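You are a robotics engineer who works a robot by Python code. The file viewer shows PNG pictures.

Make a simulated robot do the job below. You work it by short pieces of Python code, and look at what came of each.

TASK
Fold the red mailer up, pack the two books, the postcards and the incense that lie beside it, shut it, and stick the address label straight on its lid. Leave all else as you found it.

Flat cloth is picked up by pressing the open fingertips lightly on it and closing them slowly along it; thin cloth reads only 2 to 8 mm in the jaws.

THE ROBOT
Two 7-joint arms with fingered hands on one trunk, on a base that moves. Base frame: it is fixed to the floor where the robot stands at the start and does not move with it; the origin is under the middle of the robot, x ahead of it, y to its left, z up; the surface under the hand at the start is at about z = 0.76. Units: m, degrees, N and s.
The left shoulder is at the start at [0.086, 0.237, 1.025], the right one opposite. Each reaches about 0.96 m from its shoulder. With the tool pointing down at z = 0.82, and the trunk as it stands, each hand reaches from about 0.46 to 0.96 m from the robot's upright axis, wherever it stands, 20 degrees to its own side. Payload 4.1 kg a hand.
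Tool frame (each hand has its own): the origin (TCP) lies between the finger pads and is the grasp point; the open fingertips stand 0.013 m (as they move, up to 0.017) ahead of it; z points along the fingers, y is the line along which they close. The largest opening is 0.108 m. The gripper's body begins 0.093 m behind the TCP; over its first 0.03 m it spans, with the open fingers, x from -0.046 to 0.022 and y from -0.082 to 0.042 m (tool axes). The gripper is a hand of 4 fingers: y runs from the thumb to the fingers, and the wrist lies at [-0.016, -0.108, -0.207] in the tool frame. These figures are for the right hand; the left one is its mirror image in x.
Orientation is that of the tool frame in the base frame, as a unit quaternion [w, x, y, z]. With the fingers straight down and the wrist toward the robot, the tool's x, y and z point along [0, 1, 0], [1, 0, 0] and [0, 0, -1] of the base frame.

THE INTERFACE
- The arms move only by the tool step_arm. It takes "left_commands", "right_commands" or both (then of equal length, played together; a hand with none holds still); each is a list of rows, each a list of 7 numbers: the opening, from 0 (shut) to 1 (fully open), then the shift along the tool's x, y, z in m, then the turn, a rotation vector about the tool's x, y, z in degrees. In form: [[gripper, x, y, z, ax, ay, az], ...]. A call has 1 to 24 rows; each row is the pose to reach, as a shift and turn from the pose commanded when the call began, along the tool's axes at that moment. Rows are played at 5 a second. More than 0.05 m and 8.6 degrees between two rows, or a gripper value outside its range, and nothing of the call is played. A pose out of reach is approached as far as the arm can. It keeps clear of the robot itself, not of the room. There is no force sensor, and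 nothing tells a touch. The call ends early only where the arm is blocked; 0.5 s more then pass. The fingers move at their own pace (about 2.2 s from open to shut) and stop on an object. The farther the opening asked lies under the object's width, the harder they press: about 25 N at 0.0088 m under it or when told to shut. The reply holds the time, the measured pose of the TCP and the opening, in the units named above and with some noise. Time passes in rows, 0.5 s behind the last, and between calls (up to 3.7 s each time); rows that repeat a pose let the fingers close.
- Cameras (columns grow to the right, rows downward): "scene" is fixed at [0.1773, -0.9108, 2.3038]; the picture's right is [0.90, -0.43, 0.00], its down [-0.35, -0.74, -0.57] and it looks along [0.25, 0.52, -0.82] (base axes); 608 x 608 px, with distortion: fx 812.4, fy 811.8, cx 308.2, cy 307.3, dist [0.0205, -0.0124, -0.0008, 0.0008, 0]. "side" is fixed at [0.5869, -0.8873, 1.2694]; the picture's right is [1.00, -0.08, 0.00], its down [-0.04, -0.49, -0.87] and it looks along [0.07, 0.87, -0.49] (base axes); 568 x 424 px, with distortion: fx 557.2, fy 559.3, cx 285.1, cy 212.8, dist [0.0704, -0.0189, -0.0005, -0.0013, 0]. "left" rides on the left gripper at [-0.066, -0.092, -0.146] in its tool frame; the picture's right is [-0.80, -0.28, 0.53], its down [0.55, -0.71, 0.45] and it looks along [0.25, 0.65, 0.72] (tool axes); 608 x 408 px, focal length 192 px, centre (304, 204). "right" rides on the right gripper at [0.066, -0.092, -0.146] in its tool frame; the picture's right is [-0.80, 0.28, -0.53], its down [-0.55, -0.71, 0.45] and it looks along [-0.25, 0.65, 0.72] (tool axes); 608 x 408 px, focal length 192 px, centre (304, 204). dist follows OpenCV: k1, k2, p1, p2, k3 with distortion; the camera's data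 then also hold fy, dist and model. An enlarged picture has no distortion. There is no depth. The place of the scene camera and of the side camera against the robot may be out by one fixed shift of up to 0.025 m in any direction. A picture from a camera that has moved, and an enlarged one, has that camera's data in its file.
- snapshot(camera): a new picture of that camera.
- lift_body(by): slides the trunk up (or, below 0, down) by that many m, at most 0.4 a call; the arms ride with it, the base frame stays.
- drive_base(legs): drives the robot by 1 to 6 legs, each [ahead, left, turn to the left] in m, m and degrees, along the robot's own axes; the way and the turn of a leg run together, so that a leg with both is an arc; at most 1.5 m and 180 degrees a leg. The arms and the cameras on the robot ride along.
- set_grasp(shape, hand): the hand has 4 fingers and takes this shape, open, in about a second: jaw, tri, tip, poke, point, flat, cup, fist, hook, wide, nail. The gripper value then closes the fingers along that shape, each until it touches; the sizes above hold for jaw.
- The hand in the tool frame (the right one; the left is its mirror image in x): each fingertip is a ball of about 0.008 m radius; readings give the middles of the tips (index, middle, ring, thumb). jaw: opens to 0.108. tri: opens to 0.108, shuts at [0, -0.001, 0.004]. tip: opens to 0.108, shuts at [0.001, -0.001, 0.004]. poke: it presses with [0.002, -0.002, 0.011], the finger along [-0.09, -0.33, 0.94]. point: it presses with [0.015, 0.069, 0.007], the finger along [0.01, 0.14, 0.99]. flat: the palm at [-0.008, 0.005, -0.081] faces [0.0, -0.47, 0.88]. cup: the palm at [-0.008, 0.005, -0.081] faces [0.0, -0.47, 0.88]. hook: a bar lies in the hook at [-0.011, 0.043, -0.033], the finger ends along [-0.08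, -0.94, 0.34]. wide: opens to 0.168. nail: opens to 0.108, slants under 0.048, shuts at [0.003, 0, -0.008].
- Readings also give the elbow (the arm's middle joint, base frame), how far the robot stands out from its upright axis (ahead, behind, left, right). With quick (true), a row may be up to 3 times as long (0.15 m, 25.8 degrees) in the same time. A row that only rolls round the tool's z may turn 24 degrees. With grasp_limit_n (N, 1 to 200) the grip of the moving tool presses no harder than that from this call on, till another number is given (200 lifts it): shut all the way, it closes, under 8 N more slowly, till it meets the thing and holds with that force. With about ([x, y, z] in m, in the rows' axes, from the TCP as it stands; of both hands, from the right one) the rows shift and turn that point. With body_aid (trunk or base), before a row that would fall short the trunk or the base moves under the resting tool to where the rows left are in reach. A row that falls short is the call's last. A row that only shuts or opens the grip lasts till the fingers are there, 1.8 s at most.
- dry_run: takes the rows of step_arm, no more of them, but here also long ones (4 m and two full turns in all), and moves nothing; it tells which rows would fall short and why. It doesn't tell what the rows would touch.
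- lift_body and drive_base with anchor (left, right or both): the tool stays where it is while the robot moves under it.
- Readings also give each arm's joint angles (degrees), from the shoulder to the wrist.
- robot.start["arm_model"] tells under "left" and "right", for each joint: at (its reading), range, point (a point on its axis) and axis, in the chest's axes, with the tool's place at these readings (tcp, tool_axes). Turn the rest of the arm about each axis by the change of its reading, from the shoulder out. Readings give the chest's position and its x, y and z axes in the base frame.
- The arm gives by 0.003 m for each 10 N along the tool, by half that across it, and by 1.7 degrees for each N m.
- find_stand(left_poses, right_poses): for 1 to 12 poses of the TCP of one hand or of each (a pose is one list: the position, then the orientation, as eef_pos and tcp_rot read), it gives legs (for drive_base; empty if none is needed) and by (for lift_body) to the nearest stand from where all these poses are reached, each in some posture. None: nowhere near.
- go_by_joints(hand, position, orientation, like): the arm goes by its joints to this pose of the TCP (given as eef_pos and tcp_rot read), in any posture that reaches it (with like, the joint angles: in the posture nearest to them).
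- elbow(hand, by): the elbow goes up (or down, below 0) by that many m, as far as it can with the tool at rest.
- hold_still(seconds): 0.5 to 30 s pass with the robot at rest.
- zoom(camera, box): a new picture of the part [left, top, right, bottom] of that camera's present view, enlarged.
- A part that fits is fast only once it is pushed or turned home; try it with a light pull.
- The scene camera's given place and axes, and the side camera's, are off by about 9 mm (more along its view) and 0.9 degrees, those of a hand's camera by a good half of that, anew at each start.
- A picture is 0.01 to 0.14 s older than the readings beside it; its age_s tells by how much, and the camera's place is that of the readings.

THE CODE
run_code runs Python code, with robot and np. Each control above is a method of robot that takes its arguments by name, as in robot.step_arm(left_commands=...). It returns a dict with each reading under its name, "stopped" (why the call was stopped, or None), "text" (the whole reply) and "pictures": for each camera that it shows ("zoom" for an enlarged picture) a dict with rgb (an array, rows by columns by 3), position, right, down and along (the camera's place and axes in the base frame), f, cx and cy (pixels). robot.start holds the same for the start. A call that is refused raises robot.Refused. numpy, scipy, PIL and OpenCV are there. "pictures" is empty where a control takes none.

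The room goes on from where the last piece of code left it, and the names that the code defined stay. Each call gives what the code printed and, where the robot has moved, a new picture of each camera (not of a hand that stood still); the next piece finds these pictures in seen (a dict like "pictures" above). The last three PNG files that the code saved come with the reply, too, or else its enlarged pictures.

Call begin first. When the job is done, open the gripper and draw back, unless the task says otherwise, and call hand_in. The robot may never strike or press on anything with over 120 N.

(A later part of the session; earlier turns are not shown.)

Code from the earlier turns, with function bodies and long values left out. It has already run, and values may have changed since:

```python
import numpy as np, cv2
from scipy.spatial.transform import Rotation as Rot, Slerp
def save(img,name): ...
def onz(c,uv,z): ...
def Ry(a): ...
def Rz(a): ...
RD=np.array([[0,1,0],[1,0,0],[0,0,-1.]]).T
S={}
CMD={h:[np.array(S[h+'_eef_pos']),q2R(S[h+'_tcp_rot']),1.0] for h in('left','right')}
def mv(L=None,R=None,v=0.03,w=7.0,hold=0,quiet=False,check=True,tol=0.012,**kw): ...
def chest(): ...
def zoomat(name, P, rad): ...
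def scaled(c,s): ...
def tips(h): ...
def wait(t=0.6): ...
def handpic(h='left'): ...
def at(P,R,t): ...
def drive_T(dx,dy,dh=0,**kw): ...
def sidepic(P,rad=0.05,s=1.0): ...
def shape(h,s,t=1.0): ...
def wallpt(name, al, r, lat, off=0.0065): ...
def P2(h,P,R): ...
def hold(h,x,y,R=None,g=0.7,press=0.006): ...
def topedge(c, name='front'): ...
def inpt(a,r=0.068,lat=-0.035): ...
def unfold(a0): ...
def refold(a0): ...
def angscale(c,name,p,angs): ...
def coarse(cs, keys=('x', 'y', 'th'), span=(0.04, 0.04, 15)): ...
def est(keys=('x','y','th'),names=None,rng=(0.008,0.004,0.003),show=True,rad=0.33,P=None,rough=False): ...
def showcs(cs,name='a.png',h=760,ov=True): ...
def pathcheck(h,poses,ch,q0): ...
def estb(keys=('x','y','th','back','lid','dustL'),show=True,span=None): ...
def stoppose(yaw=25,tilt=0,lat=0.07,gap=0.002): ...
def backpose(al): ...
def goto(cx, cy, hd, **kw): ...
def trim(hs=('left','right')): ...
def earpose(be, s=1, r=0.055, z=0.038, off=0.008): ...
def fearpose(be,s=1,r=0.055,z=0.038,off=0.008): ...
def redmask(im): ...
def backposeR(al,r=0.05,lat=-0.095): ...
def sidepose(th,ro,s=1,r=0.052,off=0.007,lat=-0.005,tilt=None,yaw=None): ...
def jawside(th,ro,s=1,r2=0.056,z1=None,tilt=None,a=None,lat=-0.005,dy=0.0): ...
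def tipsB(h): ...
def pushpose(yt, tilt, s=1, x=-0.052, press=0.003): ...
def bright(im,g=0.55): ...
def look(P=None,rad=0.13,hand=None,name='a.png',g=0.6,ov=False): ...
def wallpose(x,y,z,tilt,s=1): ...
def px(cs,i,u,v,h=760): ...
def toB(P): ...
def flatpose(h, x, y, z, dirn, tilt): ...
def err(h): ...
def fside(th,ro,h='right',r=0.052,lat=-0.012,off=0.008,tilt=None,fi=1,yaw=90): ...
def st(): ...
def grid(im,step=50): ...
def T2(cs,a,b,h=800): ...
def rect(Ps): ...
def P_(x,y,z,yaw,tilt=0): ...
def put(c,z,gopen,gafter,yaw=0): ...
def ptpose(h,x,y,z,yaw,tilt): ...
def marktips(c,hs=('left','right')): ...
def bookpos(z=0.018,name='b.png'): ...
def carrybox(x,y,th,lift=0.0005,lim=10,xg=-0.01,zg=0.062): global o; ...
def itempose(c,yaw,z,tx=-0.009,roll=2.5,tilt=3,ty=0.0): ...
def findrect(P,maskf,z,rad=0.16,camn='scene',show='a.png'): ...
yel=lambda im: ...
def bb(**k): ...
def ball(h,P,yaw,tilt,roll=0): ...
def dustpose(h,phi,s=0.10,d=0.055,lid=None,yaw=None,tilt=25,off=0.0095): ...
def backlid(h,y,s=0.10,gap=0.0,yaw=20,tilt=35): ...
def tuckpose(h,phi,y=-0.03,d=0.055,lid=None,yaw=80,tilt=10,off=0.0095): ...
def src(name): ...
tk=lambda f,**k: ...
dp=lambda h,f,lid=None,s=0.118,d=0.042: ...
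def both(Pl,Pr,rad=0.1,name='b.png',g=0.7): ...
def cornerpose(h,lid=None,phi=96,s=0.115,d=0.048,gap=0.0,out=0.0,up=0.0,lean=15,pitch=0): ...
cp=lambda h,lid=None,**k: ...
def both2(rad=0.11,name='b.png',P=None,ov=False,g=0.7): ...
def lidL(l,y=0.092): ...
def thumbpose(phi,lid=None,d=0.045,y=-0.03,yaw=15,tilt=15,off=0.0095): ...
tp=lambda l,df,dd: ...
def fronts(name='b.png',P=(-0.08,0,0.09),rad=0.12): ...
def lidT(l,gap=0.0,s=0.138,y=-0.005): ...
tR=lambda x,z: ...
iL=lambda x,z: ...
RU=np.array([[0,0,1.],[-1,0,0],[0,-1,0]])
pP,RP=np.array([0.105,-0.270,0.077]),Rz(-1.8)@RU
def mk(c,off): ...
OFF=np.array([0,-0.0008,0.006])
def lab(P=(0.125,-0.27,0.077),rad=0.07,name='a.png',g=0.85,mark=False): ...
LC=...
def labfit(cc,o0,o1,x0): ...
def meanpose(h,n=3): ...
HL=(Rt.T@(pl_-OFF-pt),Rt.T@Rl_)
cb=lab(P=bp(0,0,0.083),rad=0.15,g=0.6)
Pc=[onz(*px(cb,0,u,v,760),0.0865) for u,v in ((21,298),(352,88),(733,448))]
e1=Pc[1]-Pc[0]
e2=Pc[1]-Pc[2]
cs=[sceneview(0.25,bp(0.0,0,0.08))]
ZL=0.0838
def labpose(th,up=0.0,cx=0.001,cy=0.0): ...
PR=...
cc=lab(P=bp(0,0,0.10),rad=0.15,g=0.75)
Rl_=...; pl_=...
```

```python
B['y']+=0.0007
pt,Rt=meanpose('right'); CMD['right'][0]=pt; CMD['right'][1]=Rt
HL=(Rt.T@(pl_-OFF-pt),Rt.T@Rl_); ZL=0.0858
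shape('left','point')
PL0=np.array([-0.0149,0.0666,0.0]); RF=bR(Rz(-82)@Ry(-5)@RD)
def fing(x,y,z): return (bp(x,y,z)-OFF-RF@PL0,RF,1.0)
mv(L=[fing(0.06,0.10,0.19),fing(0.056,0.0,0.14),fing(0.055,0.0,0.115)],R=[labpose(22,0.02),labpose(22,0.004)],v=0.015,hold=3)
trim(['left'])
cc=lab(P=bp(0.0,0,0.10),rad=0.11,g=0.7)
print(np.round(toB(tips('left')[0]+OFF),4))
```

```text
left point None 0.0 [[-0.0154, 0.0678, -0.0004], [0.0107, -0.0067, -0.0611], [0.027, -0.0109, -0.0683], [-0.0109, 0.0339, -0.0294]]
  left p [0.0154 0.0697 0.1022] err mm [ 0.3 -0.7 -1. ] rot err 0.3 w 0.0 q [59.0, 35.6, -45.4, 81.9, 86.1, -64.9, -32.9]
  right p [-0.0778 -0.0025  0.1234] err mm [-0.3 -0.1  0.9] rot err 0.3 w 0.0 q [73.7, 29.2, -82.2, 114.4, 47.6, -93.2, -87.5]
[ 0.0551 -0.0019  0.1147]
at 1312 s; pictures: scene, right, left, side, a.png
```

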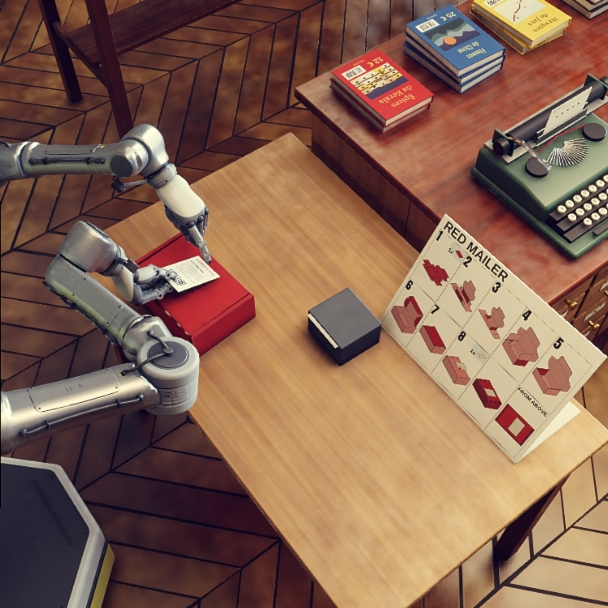

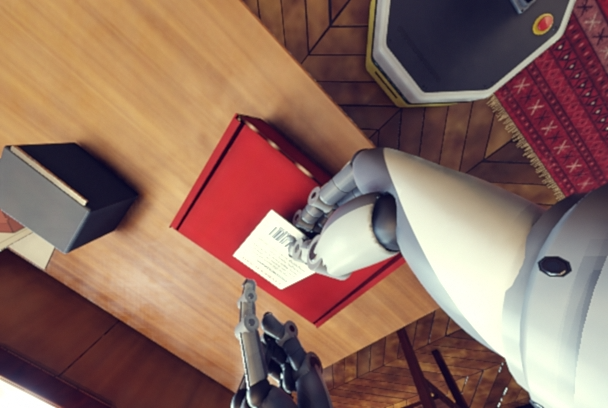

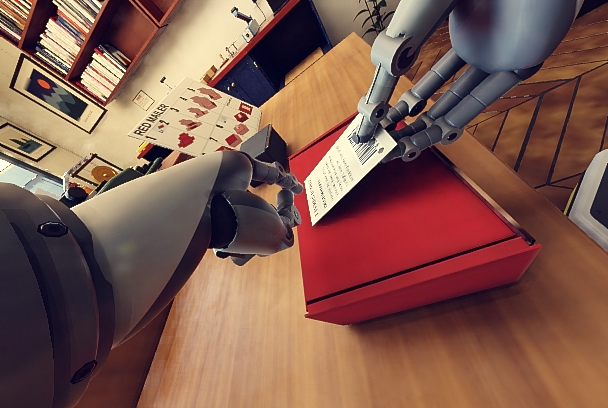

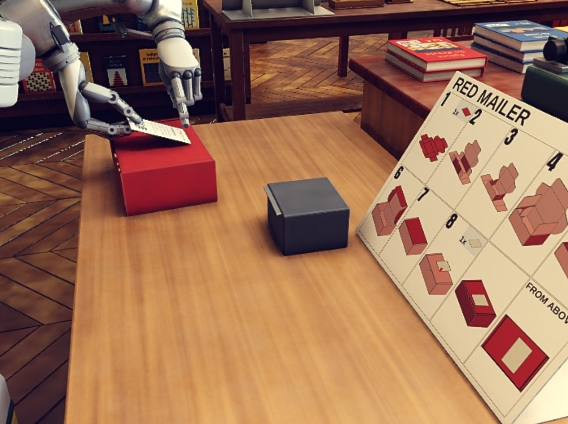

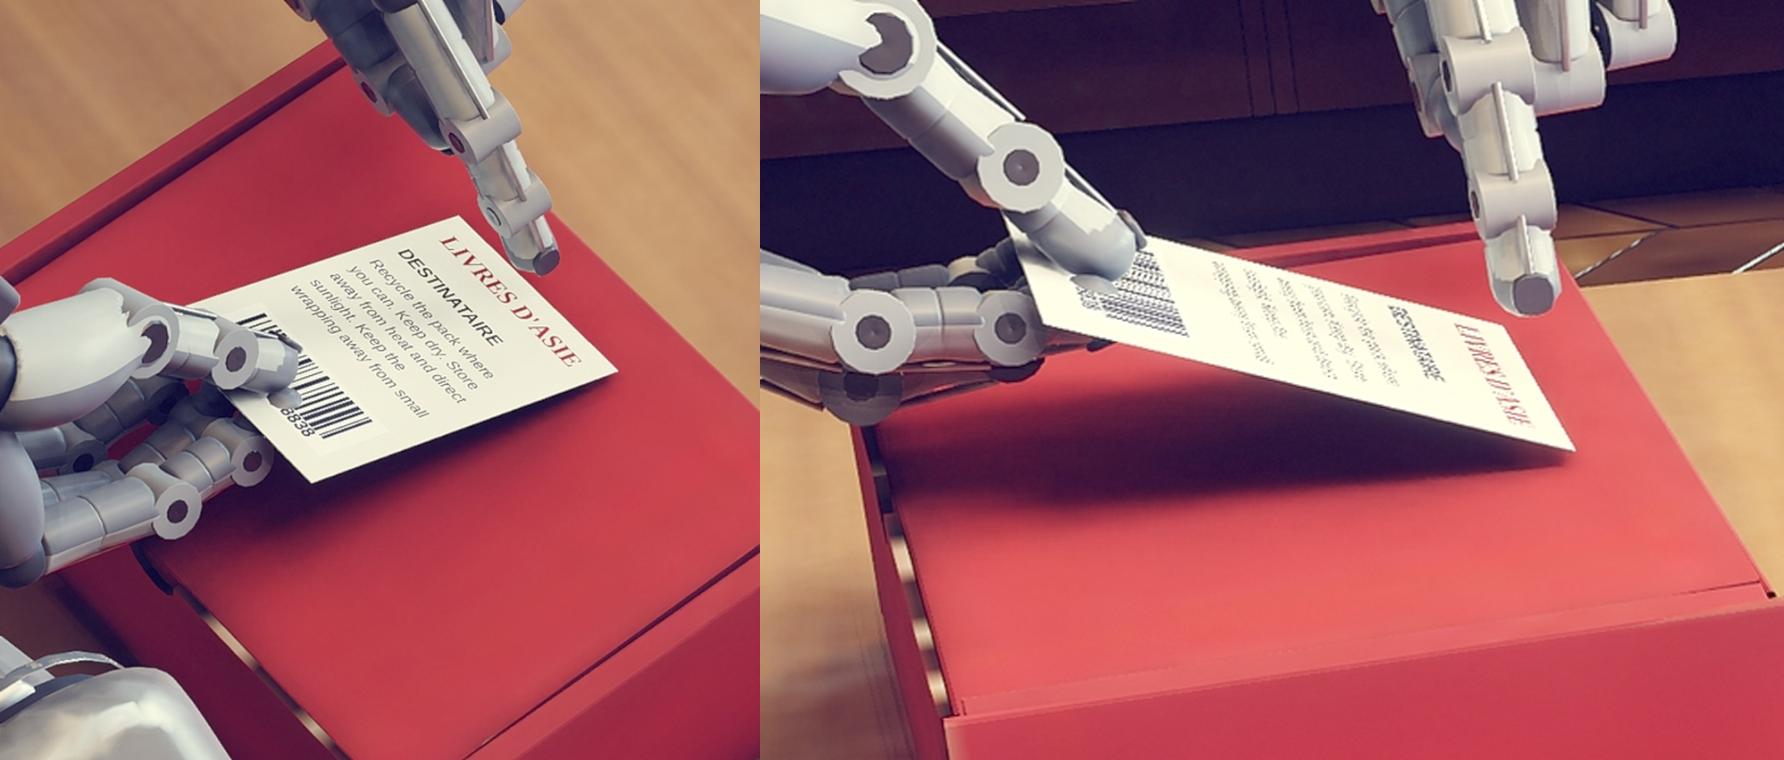

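```python
def labrep(pl_,Rl_):
    for k in LC: print(k,np.round(toB(pl_+Rl_@LC[k]),4),end='  ')
    print('\nangles in box frame',np.round(Rot.from_matrix(bR(np.eye(3)).T@Rl_).as_euler('ZYX',degrees=True),2))
pl_,Rl_=labfit(cc,{'BL':(458,215),'BR':(618,371),'FR':(311,484)},{'BL':(1503,327),'BR':(1575,451),'FR':(1042,324)},[-0.03,0,0.11,4,22,0]); labrep(pl_,Rl_)
P,r=T2(cc,(529,247),(1524,281),760); print('left ball',np.round(toB(P),4),r)
z=zoomat('left',bp(-0.01,0,0.10),0.09); save(cv2.resize(bright(z['rgb'],0.7),None,fx=2,fy=2),'b.png')
```

```text
label [-0.0352 -0.0015  0.1114  5.0407 22.1177  0.7311] rms mm 0.11
FL [-0.0482  0.0386  0.1333]  BL [0.0574 0.0393 0.0903]  BR [ 0.0576 -0.0367  0.0894]  FR [-0.048  -0.0374  0.1324]  
angles in box frame [ 0.39 22.12  0.73]
left ball [ 0.0561 -0.0005  0.1151] [0.0001, 0.0001]
at 1312 s; pictures: b.png
```

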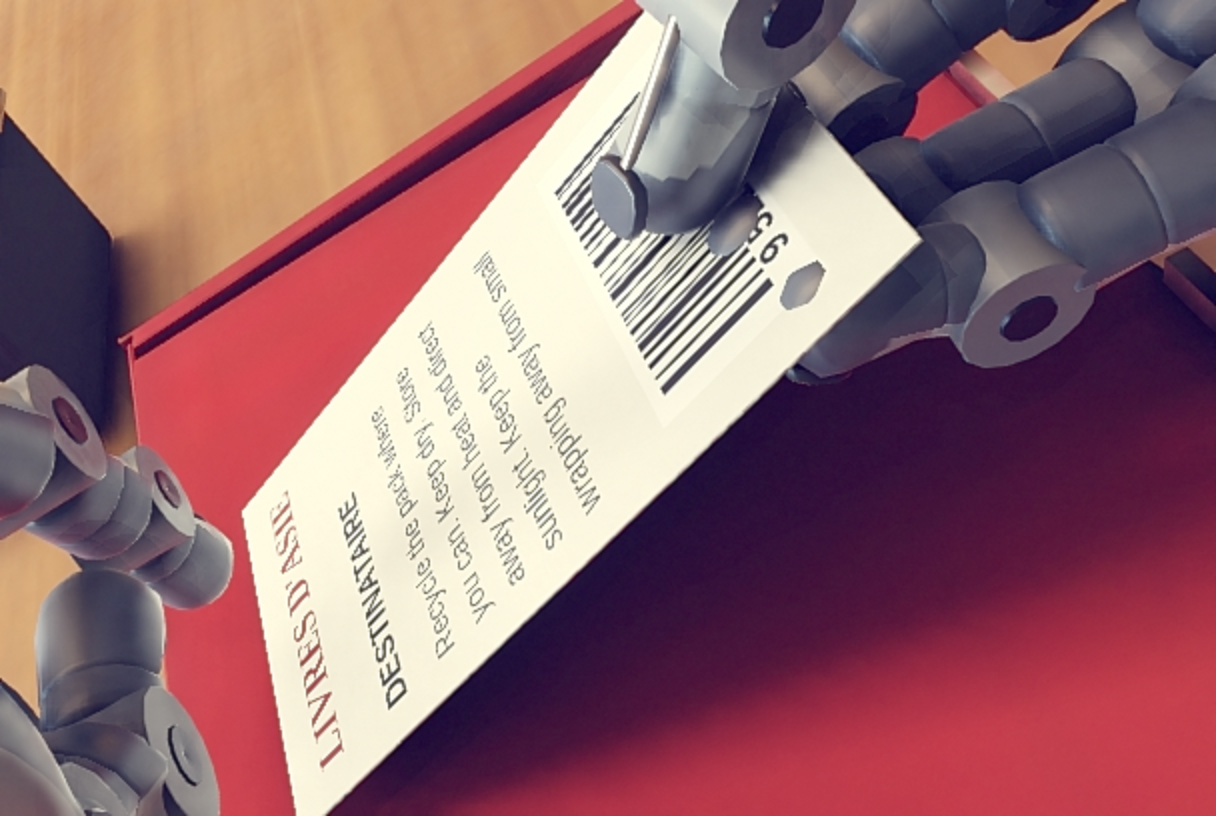

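```python
pR0=CMD['right'][0]+bR(np.eye(3))@np.array([0.0003,-0.001,-0.0043]); RR0=CMD['right'][1].copy()
mv(R=[(pR0,RR0,0.0)],L=[fing(0.0525,0.0,0.104)],v=0.003,hold=2)
for zz in (0.099,0.0965,0.0950,0.0938):
    mv(L=[fing(0.0525,0.0,zz)],v=0.002,hold=1,quiet=True); print(zz,err('left'),np.round(toB(tips('left')[0]+OFF),4))
cc=lab(P=bp(0.0,0,0.10),rad=0.11,g=0.7)
z=zoomat('left',bp(0.0,0,0.095),0.09); save(cv2.resize(bright(z['rgb'],0.7),None,fx=2,fy=2),'b.png')
```

```text
left p [0.01   0.0708 0.094 ] err mm [-2.6  0.5  1.8] rot err 0.4 w 0.0 q [58.2, 35.4, -45.7, 82.2, 85.8, -64.7, -32.9]
  right p [-0.0774 -0.0037  0.1194] err mm [-0.2 -0.3  1.2] rot err 0.3 w 0.0 q [73.4, 29.2, -82.5, 114.1, 47.1, -92.8, -87.7]
0.099 [-0.7  0.2  1.3] [ 0.0512 -0.0011  0.1006]
0.0965 [-1.2 -0.6  2.2] [ 0.0508 -0.0019  0.099 ]
0.095 [-0.4  0.6  1.2] [ 0.0518 -0.0006  0.0966]
0.0938 [0.6 0.1 1.9] [ 0.0528 -0.0011  0.0963]
at 1318 s; pictures: scene, right, left, side, a.png, b.png
```

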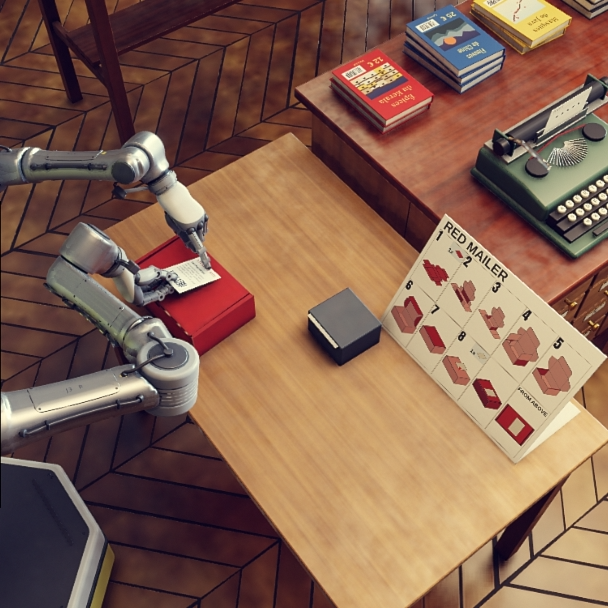

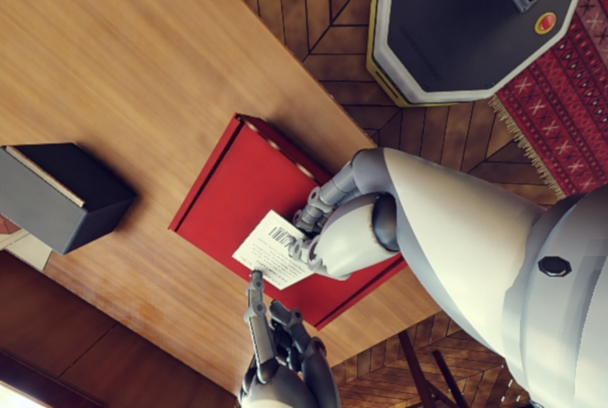

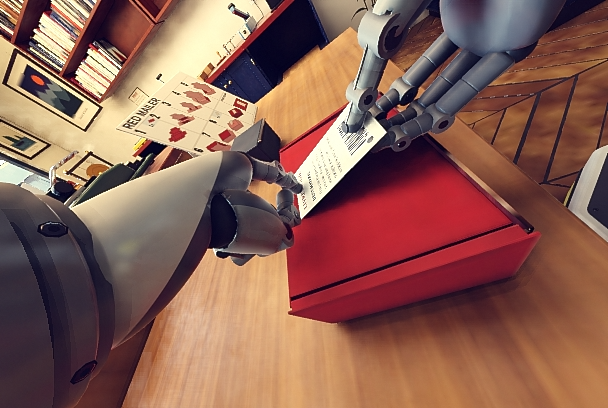

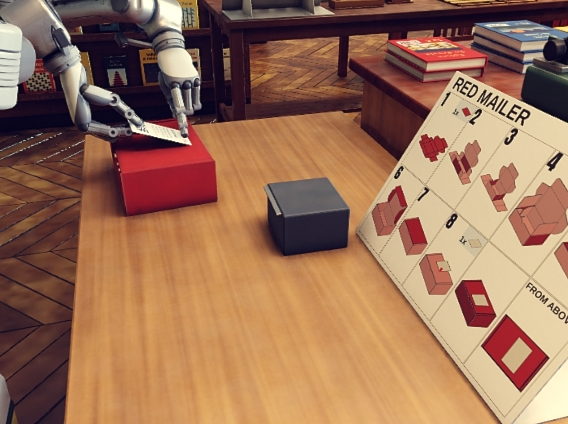

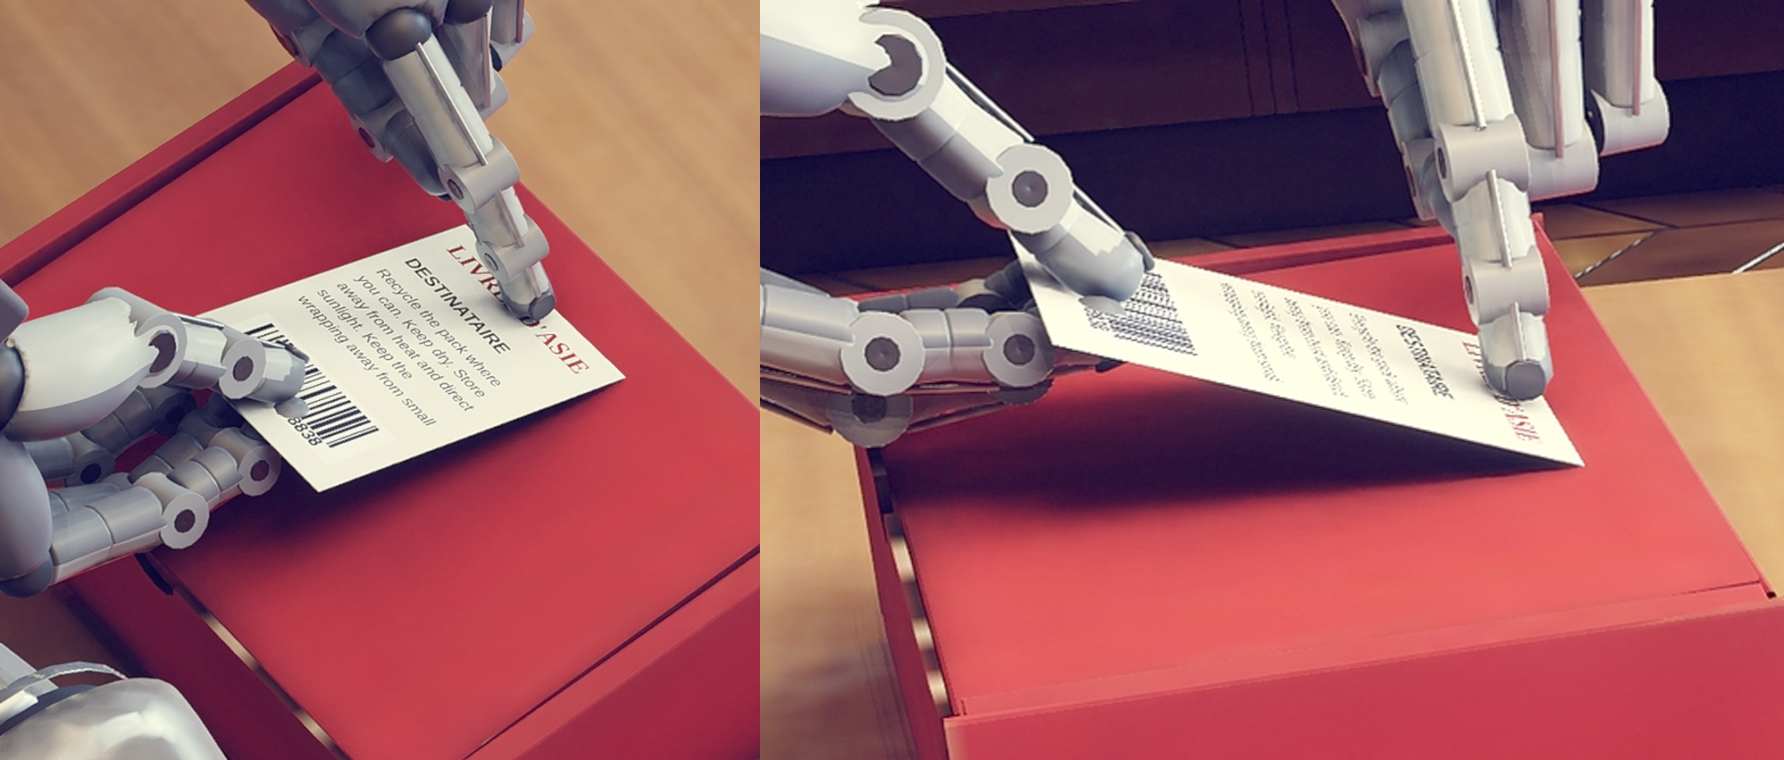

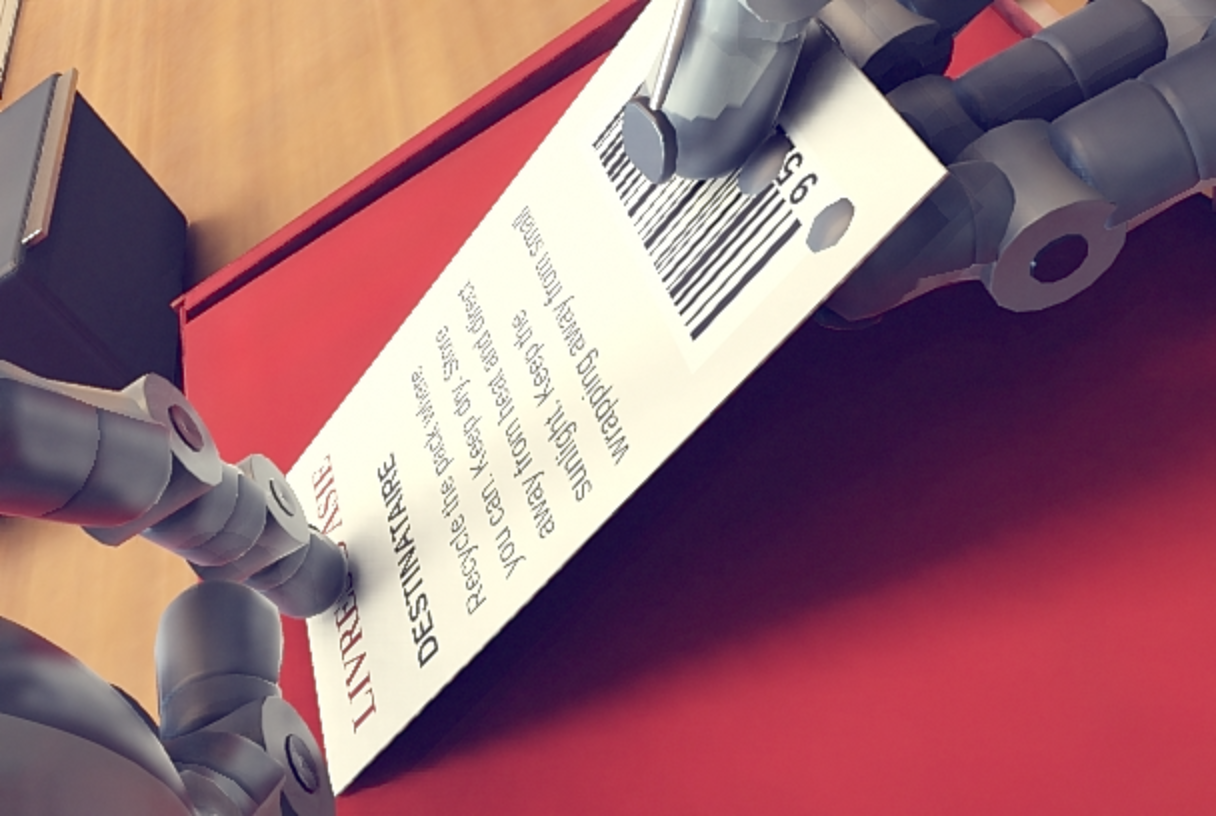

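```python
pl_,Rl_=labfit(cc,{'BR':(626,377),'FR':(319,492)},{'BR':(1584,466),'FR':(1051,343)},[-0.035,0,0.107,4.8,22,0.5]) if False else (None,None)
for nm,a,b in (('BR',(626,377),(1584,466)),('FR',(319,492),(1051,343))):
    P,r=T2(cc,a,b,760); print(nm,np.round(toB(P),4),r)
def avgtip(h,i,n=3):
    T=[];E=[]
    for k in range(n): wait(0.5); T.append(toB(tips(h)[i]+OFF)); E.append(err(h))
    return np.round(np.mean(T,0),4),np.round(np.mean(E,0),1)
print(avgtip('left',0))
for zz in (0.0928,0.0918):
    mv(L=[fing(0.0528,0.0,zz)],v=0.002,hold=1,quiet=True); print(zz,avgtip('left',0))
cc=lab(P=bp(0.02,0,0.10),rad=0.08,g=0.7)
```

```text
BR [ 0.0591 -0.0379  0.0863] [0.0002, 0.0002]
FR [-0.0469 -0.039   0.1289] [0.0001, 0.0001]
(array([ 0.0528, -0.0011,  0.0963]), array([0.5, 0.1, 2. ]))
0.0928 (array([ 0.0528, -0.0016,  0.0966]), array([ 0.1, -0.4,  2.8]))
0.0918 (array([ 0.0532, -0.0017,  0.0966]), array([ 0.1, -0.8,  3.8]))
at 1325 s; pictures: scene, side, a.png
```

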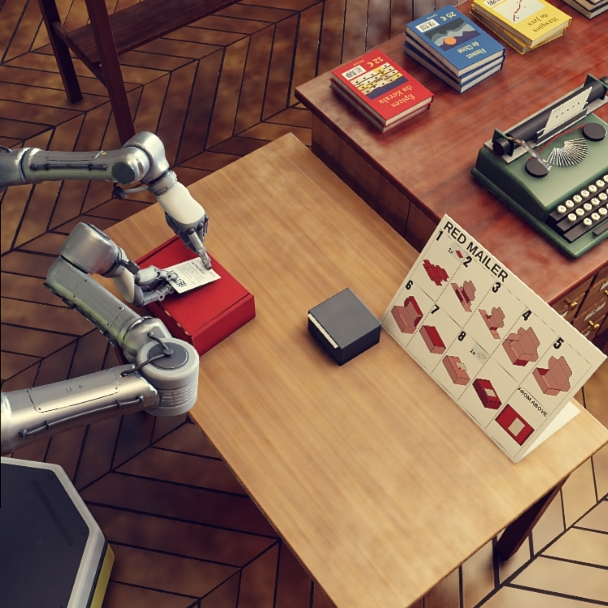

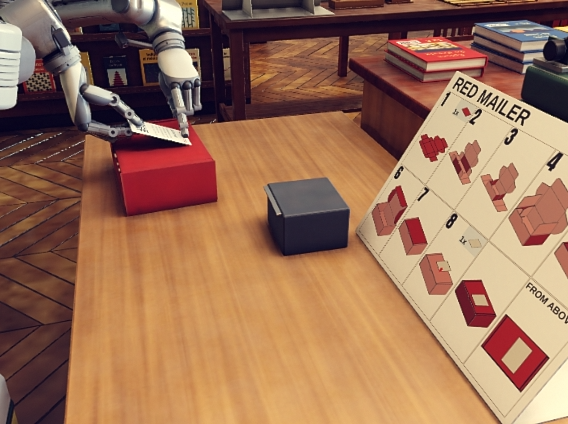

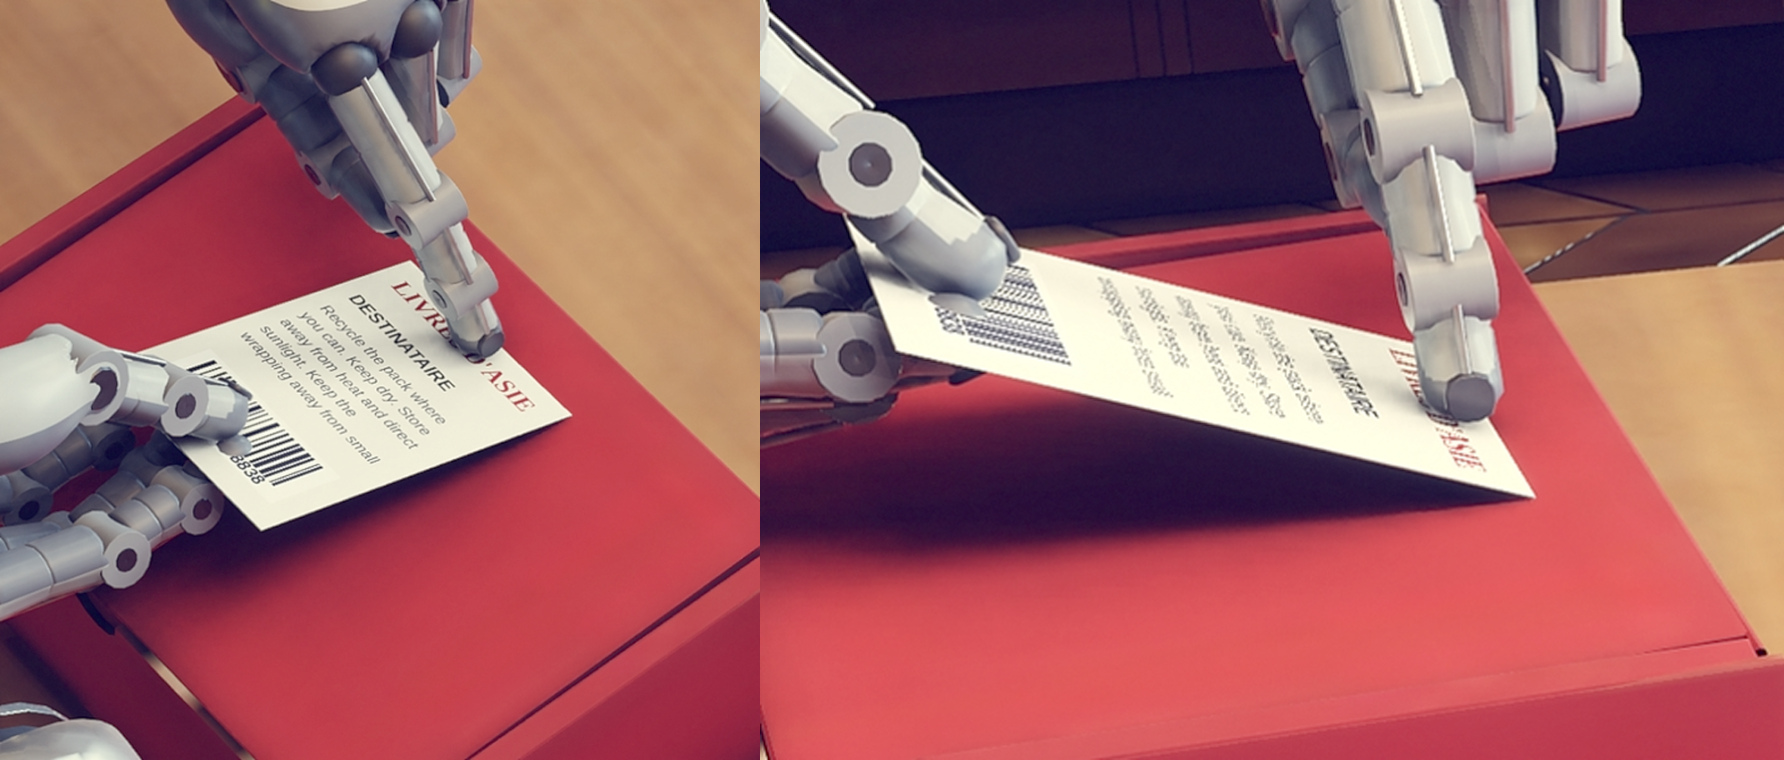

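```python
RB=bR(np.eye(3))
mv(R=[(pR0,RR0,0.075)],hold=5,quiet=True)
print(np.round(toB(tips('right')+OFF),4))
mv(R=[(pR0+RB@[-0.004,0,-0.003],RR0,0.075),(pR0+RB@[-0.008,0,-0.007],RR0,0.075)],L=[fing(0.0528,0.0,0.0910)],v=0.002,hold=2)
print(np.round(toB(tips('right')+OFF),4),avgtip('left',0,2))
cc=lab(P=bp(-0.01,0,0.10),rad=0.11,g=0.7)
z=zoomat('left',bp(-0.02,0,0.095),0.09); save(cv2.resize(bright(z['rgb'],0.6),None,fx=2,fy=2),'b.png')
```

```text
[[-0.037  -0.0092  0.1157]
 [-0.0399  0.009   0.1146]
 [-0.0413  0.0278  0.1162]
 [-0.0306  0.001   0.1331]]
  left p [0.0122 0.0694 0.0819] err mm [-0.6 -0.9  2.7] rot err 0.6 w 0.0 q [57.4, 34.8, -45.6, 80.9, 85.7, -63.9, -34.3]
  right p [-0.0859 -0.0022  0.1124] err mm [-0.8  1.8  1.2] rot err 0.3 w 0.0071 q [72.7, 29.0, -83.2, 115.0, 46.2, -93.1, -86.6]
[[-0.0467 -0.0074  0.1093]
 [-0.0482  0.0112  0.1075]
 [-0.0496  0.0301  0.1091]
 [-0.0389  0.0032  0.126 ]] (array([ 0.0519, -0.0021,  0.0937]), array([-0.9, -0.8,  2.6]))
at 1330 s; pictures: scene, right, left, side, a.png, b.png
```

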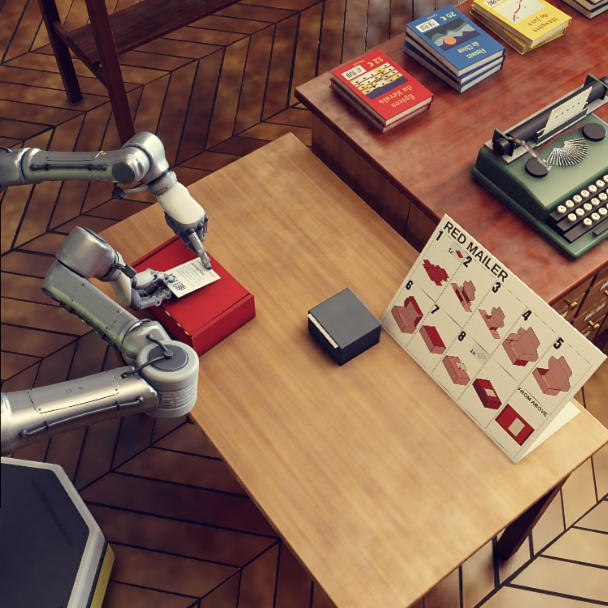

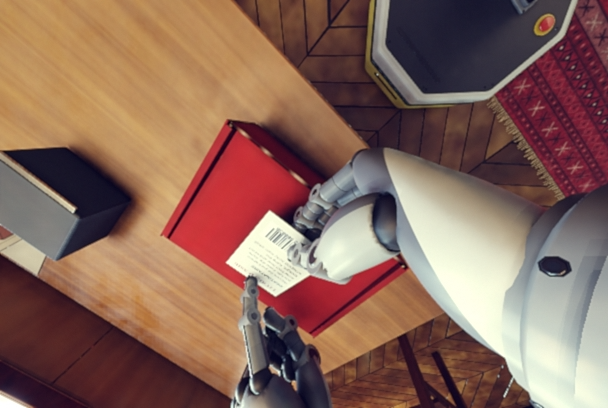

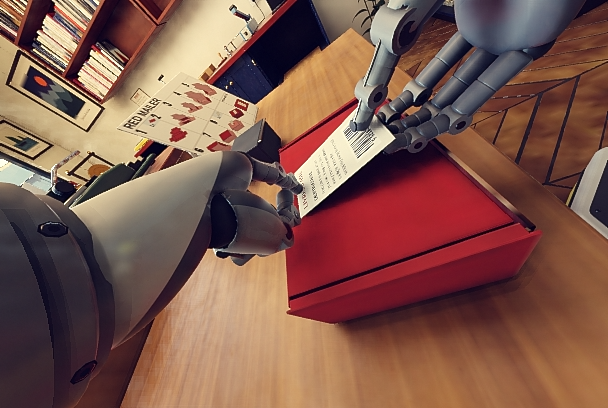

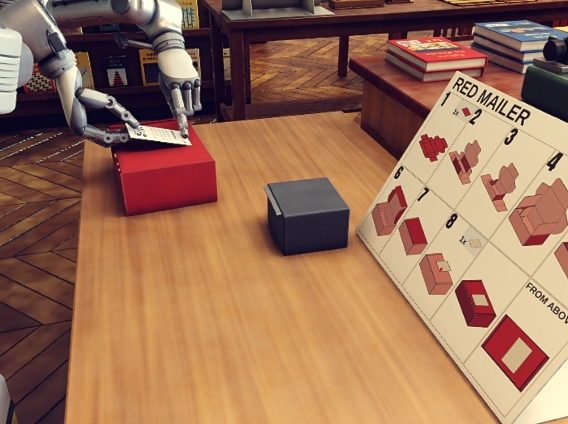

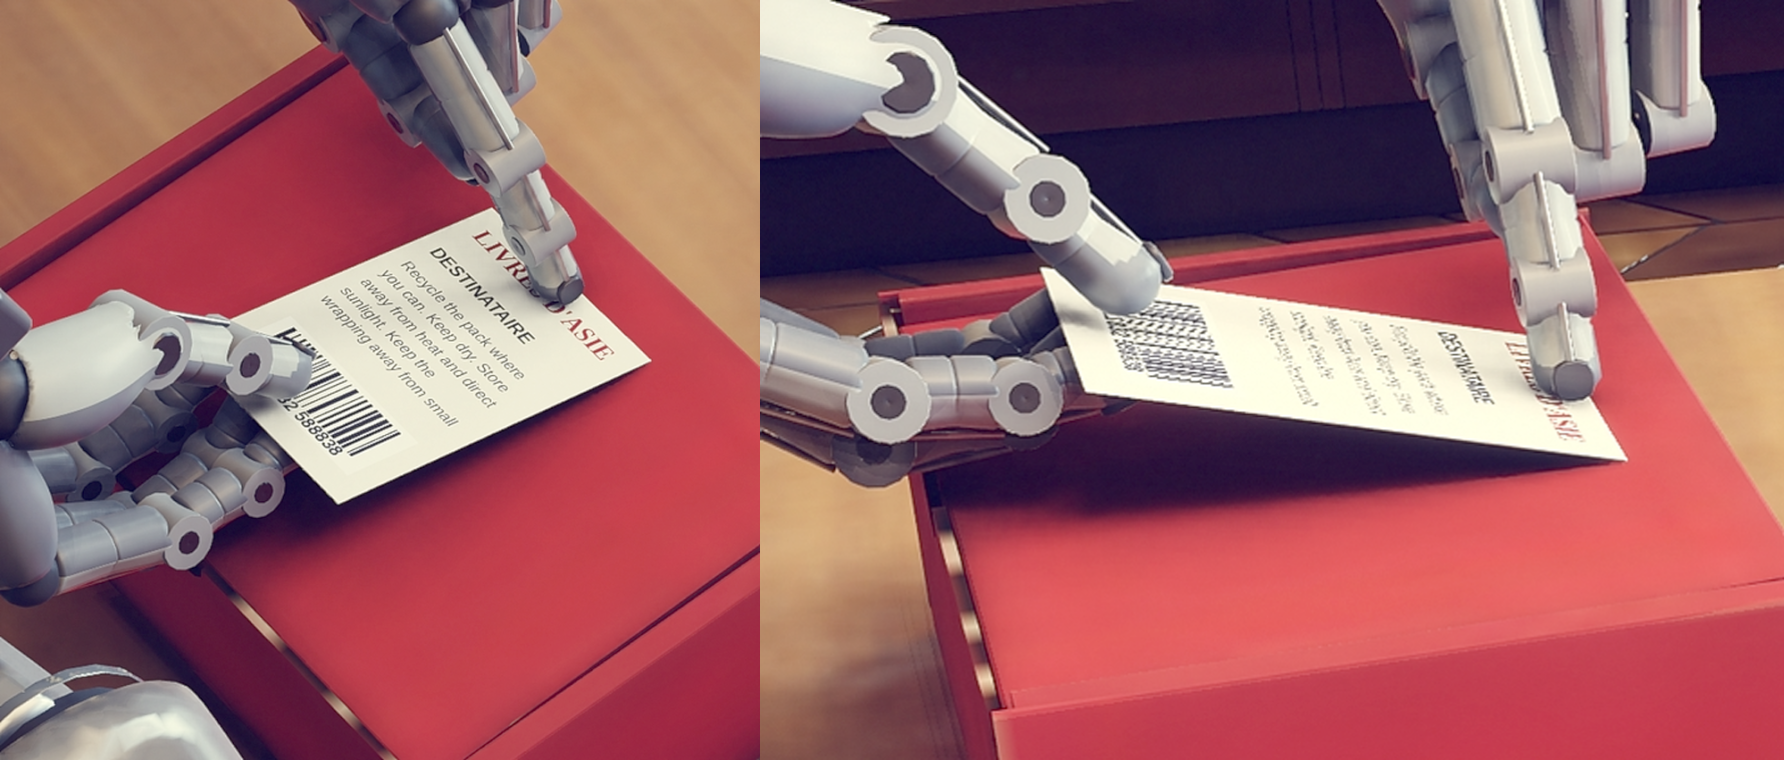

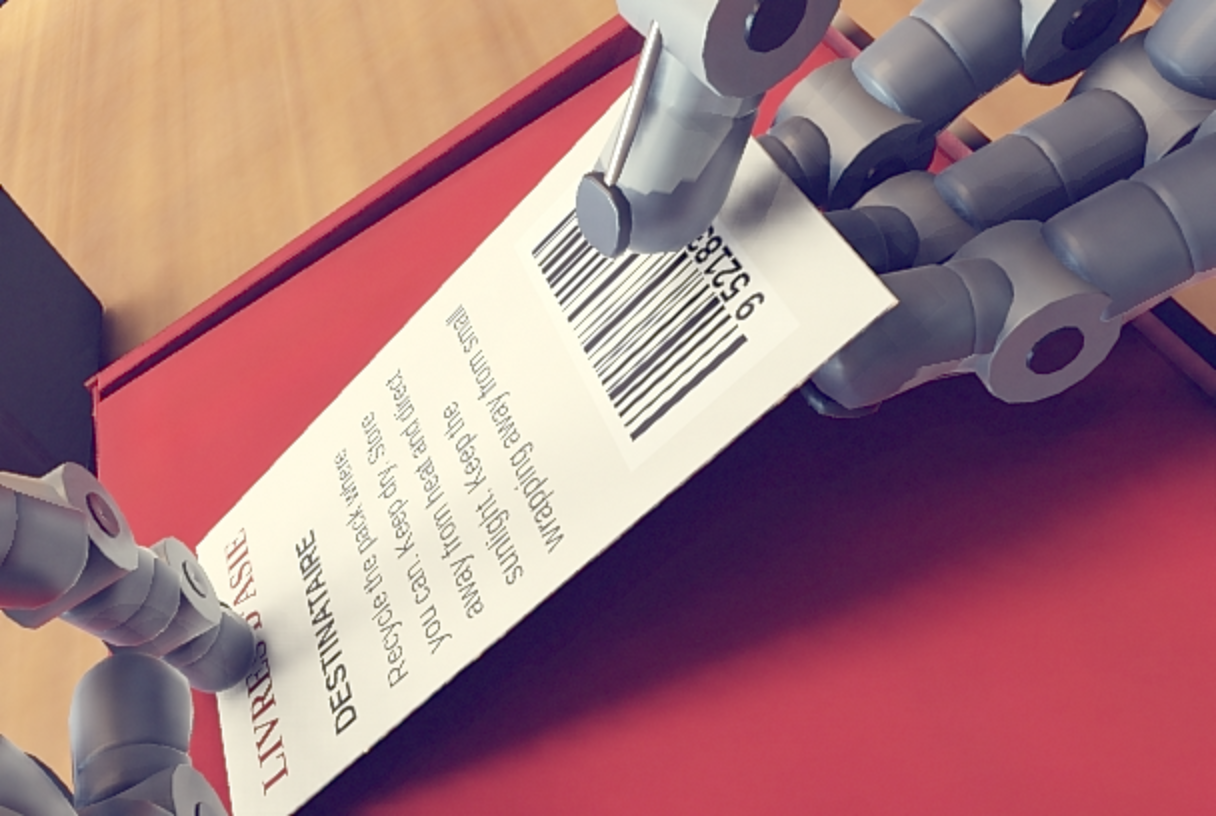

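```python
Q={}
for nm,a,b in (('BR',(651,361),(1628,461)),('FR',(336,504),(1084,392))):
    P,r=T2(cc,a,b,760); Q[nm]=toB(P); print(nm,np.round(toB(P),4),r)
e=Q['BR']-Q['FR']; yaw_=np.degrees(np.arctan2(e[1],e[0])); print('yaw',yaw_)
if abs(yaw_)<1.5:
    mv(R=[(pR0+RB@[-0.013,0,-0.010],RR0,0.075),(pR0+RB@[-0.022,0,-0.0105],RR0,0.075)],L=[fing(0.0528,0.0,0.0900)],v=0.0015,hold=1)
    mv(R=[(pR0+RB@[-0.045,0,-0.0105],RR0,0.075)],v=0.003,hold=2)
    print(avgtip('left',0,2))
    cc=lab(P=bp(-0.0,0,0.09),rad=0.13,g=0.7)
    z=zoomat('left',bp(-0.0,0,0.085),0.09); save(cv2.resize(bright(z['rgb'],0.6),None,fx=2,fy=2),'b.png')
```

```text
BR [ 0.0584 -0.038   0.0861] [0.0, 0.0]
FR [-0.0514 -0.0378  0.1171] [0.0, 0.0]
yaw -0.09509165785058488
  left p [0.012  0.0691 0.0814] err mm [-0.9 -1.2  3.2] rot err 0.5 w 0.0 q [57.3, 34.7, -45.6, 80.9, 85.7, -63.8, -34.4]
  right p [-0.0999 -0.0046  0.1088] err mm [-0.8  0.5  1.1] rot err 0.3 w 0.0062 q [72.0, 29.2, -83.8, 117.2, 45.4, -94.3, -85.0]
  right p [-0.1216 -0.0058  0.1099] err mm [0.4 1.3 2.2] rot err 0.3 w 0.0069 q [71.4, 29.3, -84.3, 121.0, 44.8, -96.6, -82.1]
(array([ 0.0529, -0.0015,  0.093 ]), array([-0.8,  0.2,  2. ]))
at 1336 s; pictures: scene, right, side, a.png, b.png
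```

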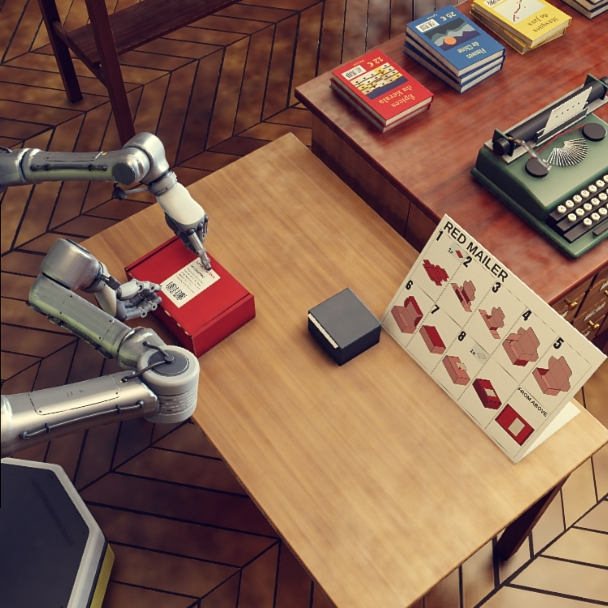

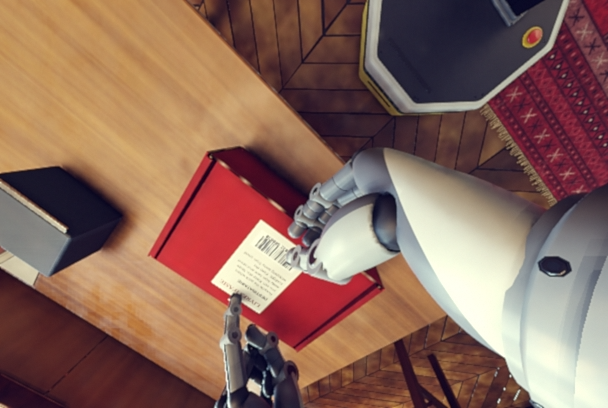

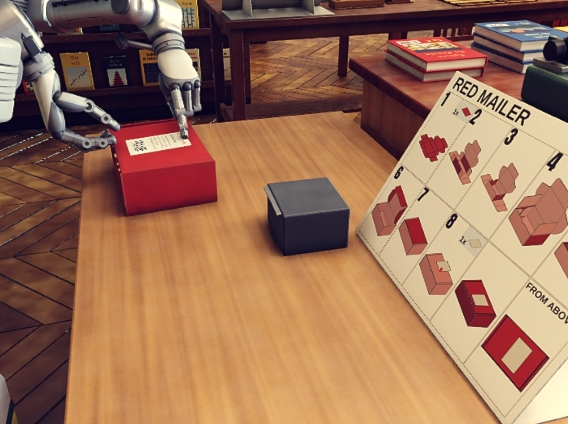

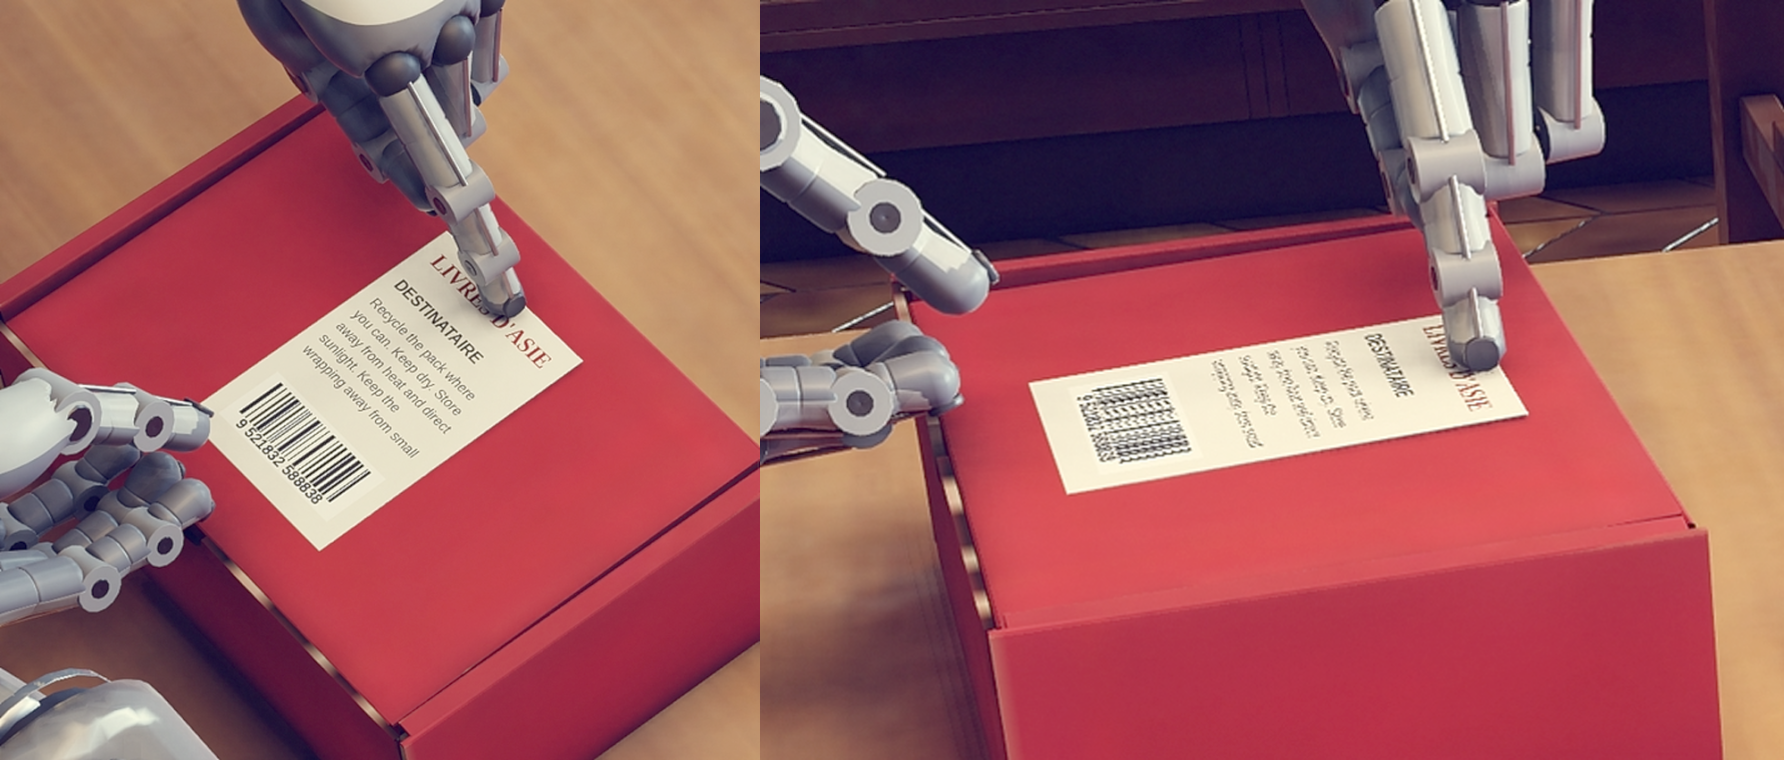

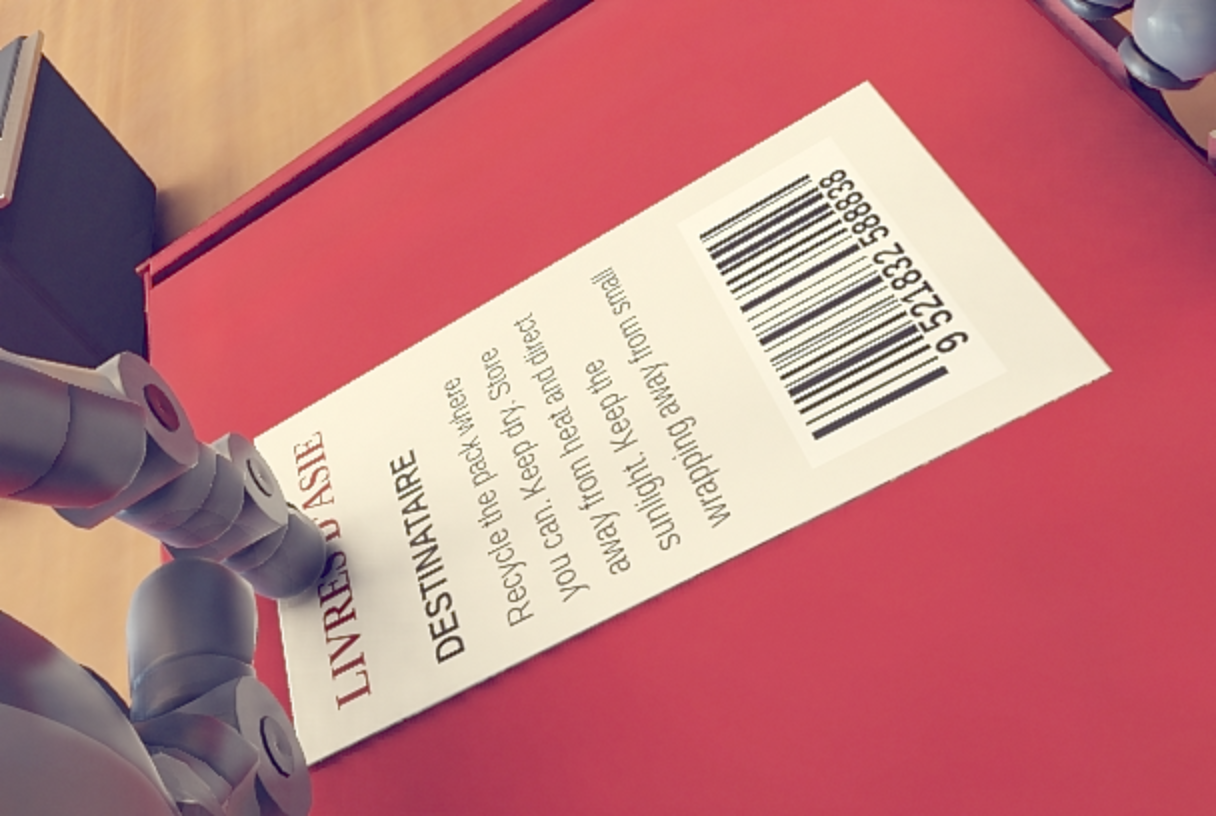

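```python
pl_,Rl_=labfit(cc,{'BR':(583,360),'FR':(320,550)},{'BR':(1529,414),'FR':(1067,494),'FL':(1029,382)},[-0.04,0,0.085,4.6,0,0]); labrep(pl_,Rl_)
mv(R=[(pR0+RB@[-0.05,0,0.04],RR0,0.2),(np.array([-0.06,-0.30,0.22]),Ry(10)@RU,0.4)],v=0.02,quiet=True)
def press(x,y,depth=0.0045,t=1.2):
    zc=0.0932+(x-0.05)*0.012
    p,R,g=fing(x,y,0.104)
    up=(np.r_[CMD['left'][0][:2],p[2]],R,g)
    mv(L=[up],v=0.004,quiet=True); mv(L=[(p,R,g)],v=0.02,quiet=True)
    mv(L=[fing(x,y,zc+0.002)],v=0.005,quiet=True); mv(L=[fing(x,y,zc-depth)],v=0.002,hold=1,quiet=True); wait(t)
    print((x,y),err('left'),np.round(toB(tips('left')[0]+OFF),4))
press(0.001,0.0)
cc=lab(P=bp(-0.0,0,0.09),rad=0.13,g=0.7)
```

```text
label [-0.0388 -0.0028  0.0851  5.0787 -2.0284  0.1669] rms mm 0.13
FL [-0.0563  0.0375  0.0832]  BL [0.0577 0.0384 0.0872]  BR [ 0.0582 -0.0376  0.087 ]  FR [-0.0557 -0.0385  0.0829]  
angles in box frame [ 0.43 -2.03  0.17]
(0.001, 0.0) [ 0.6 -0.   3.4] [ 0.0028 -0.0015  0.092 ]
at 1347 s; pictures: scene, right, left, side, a.png
```

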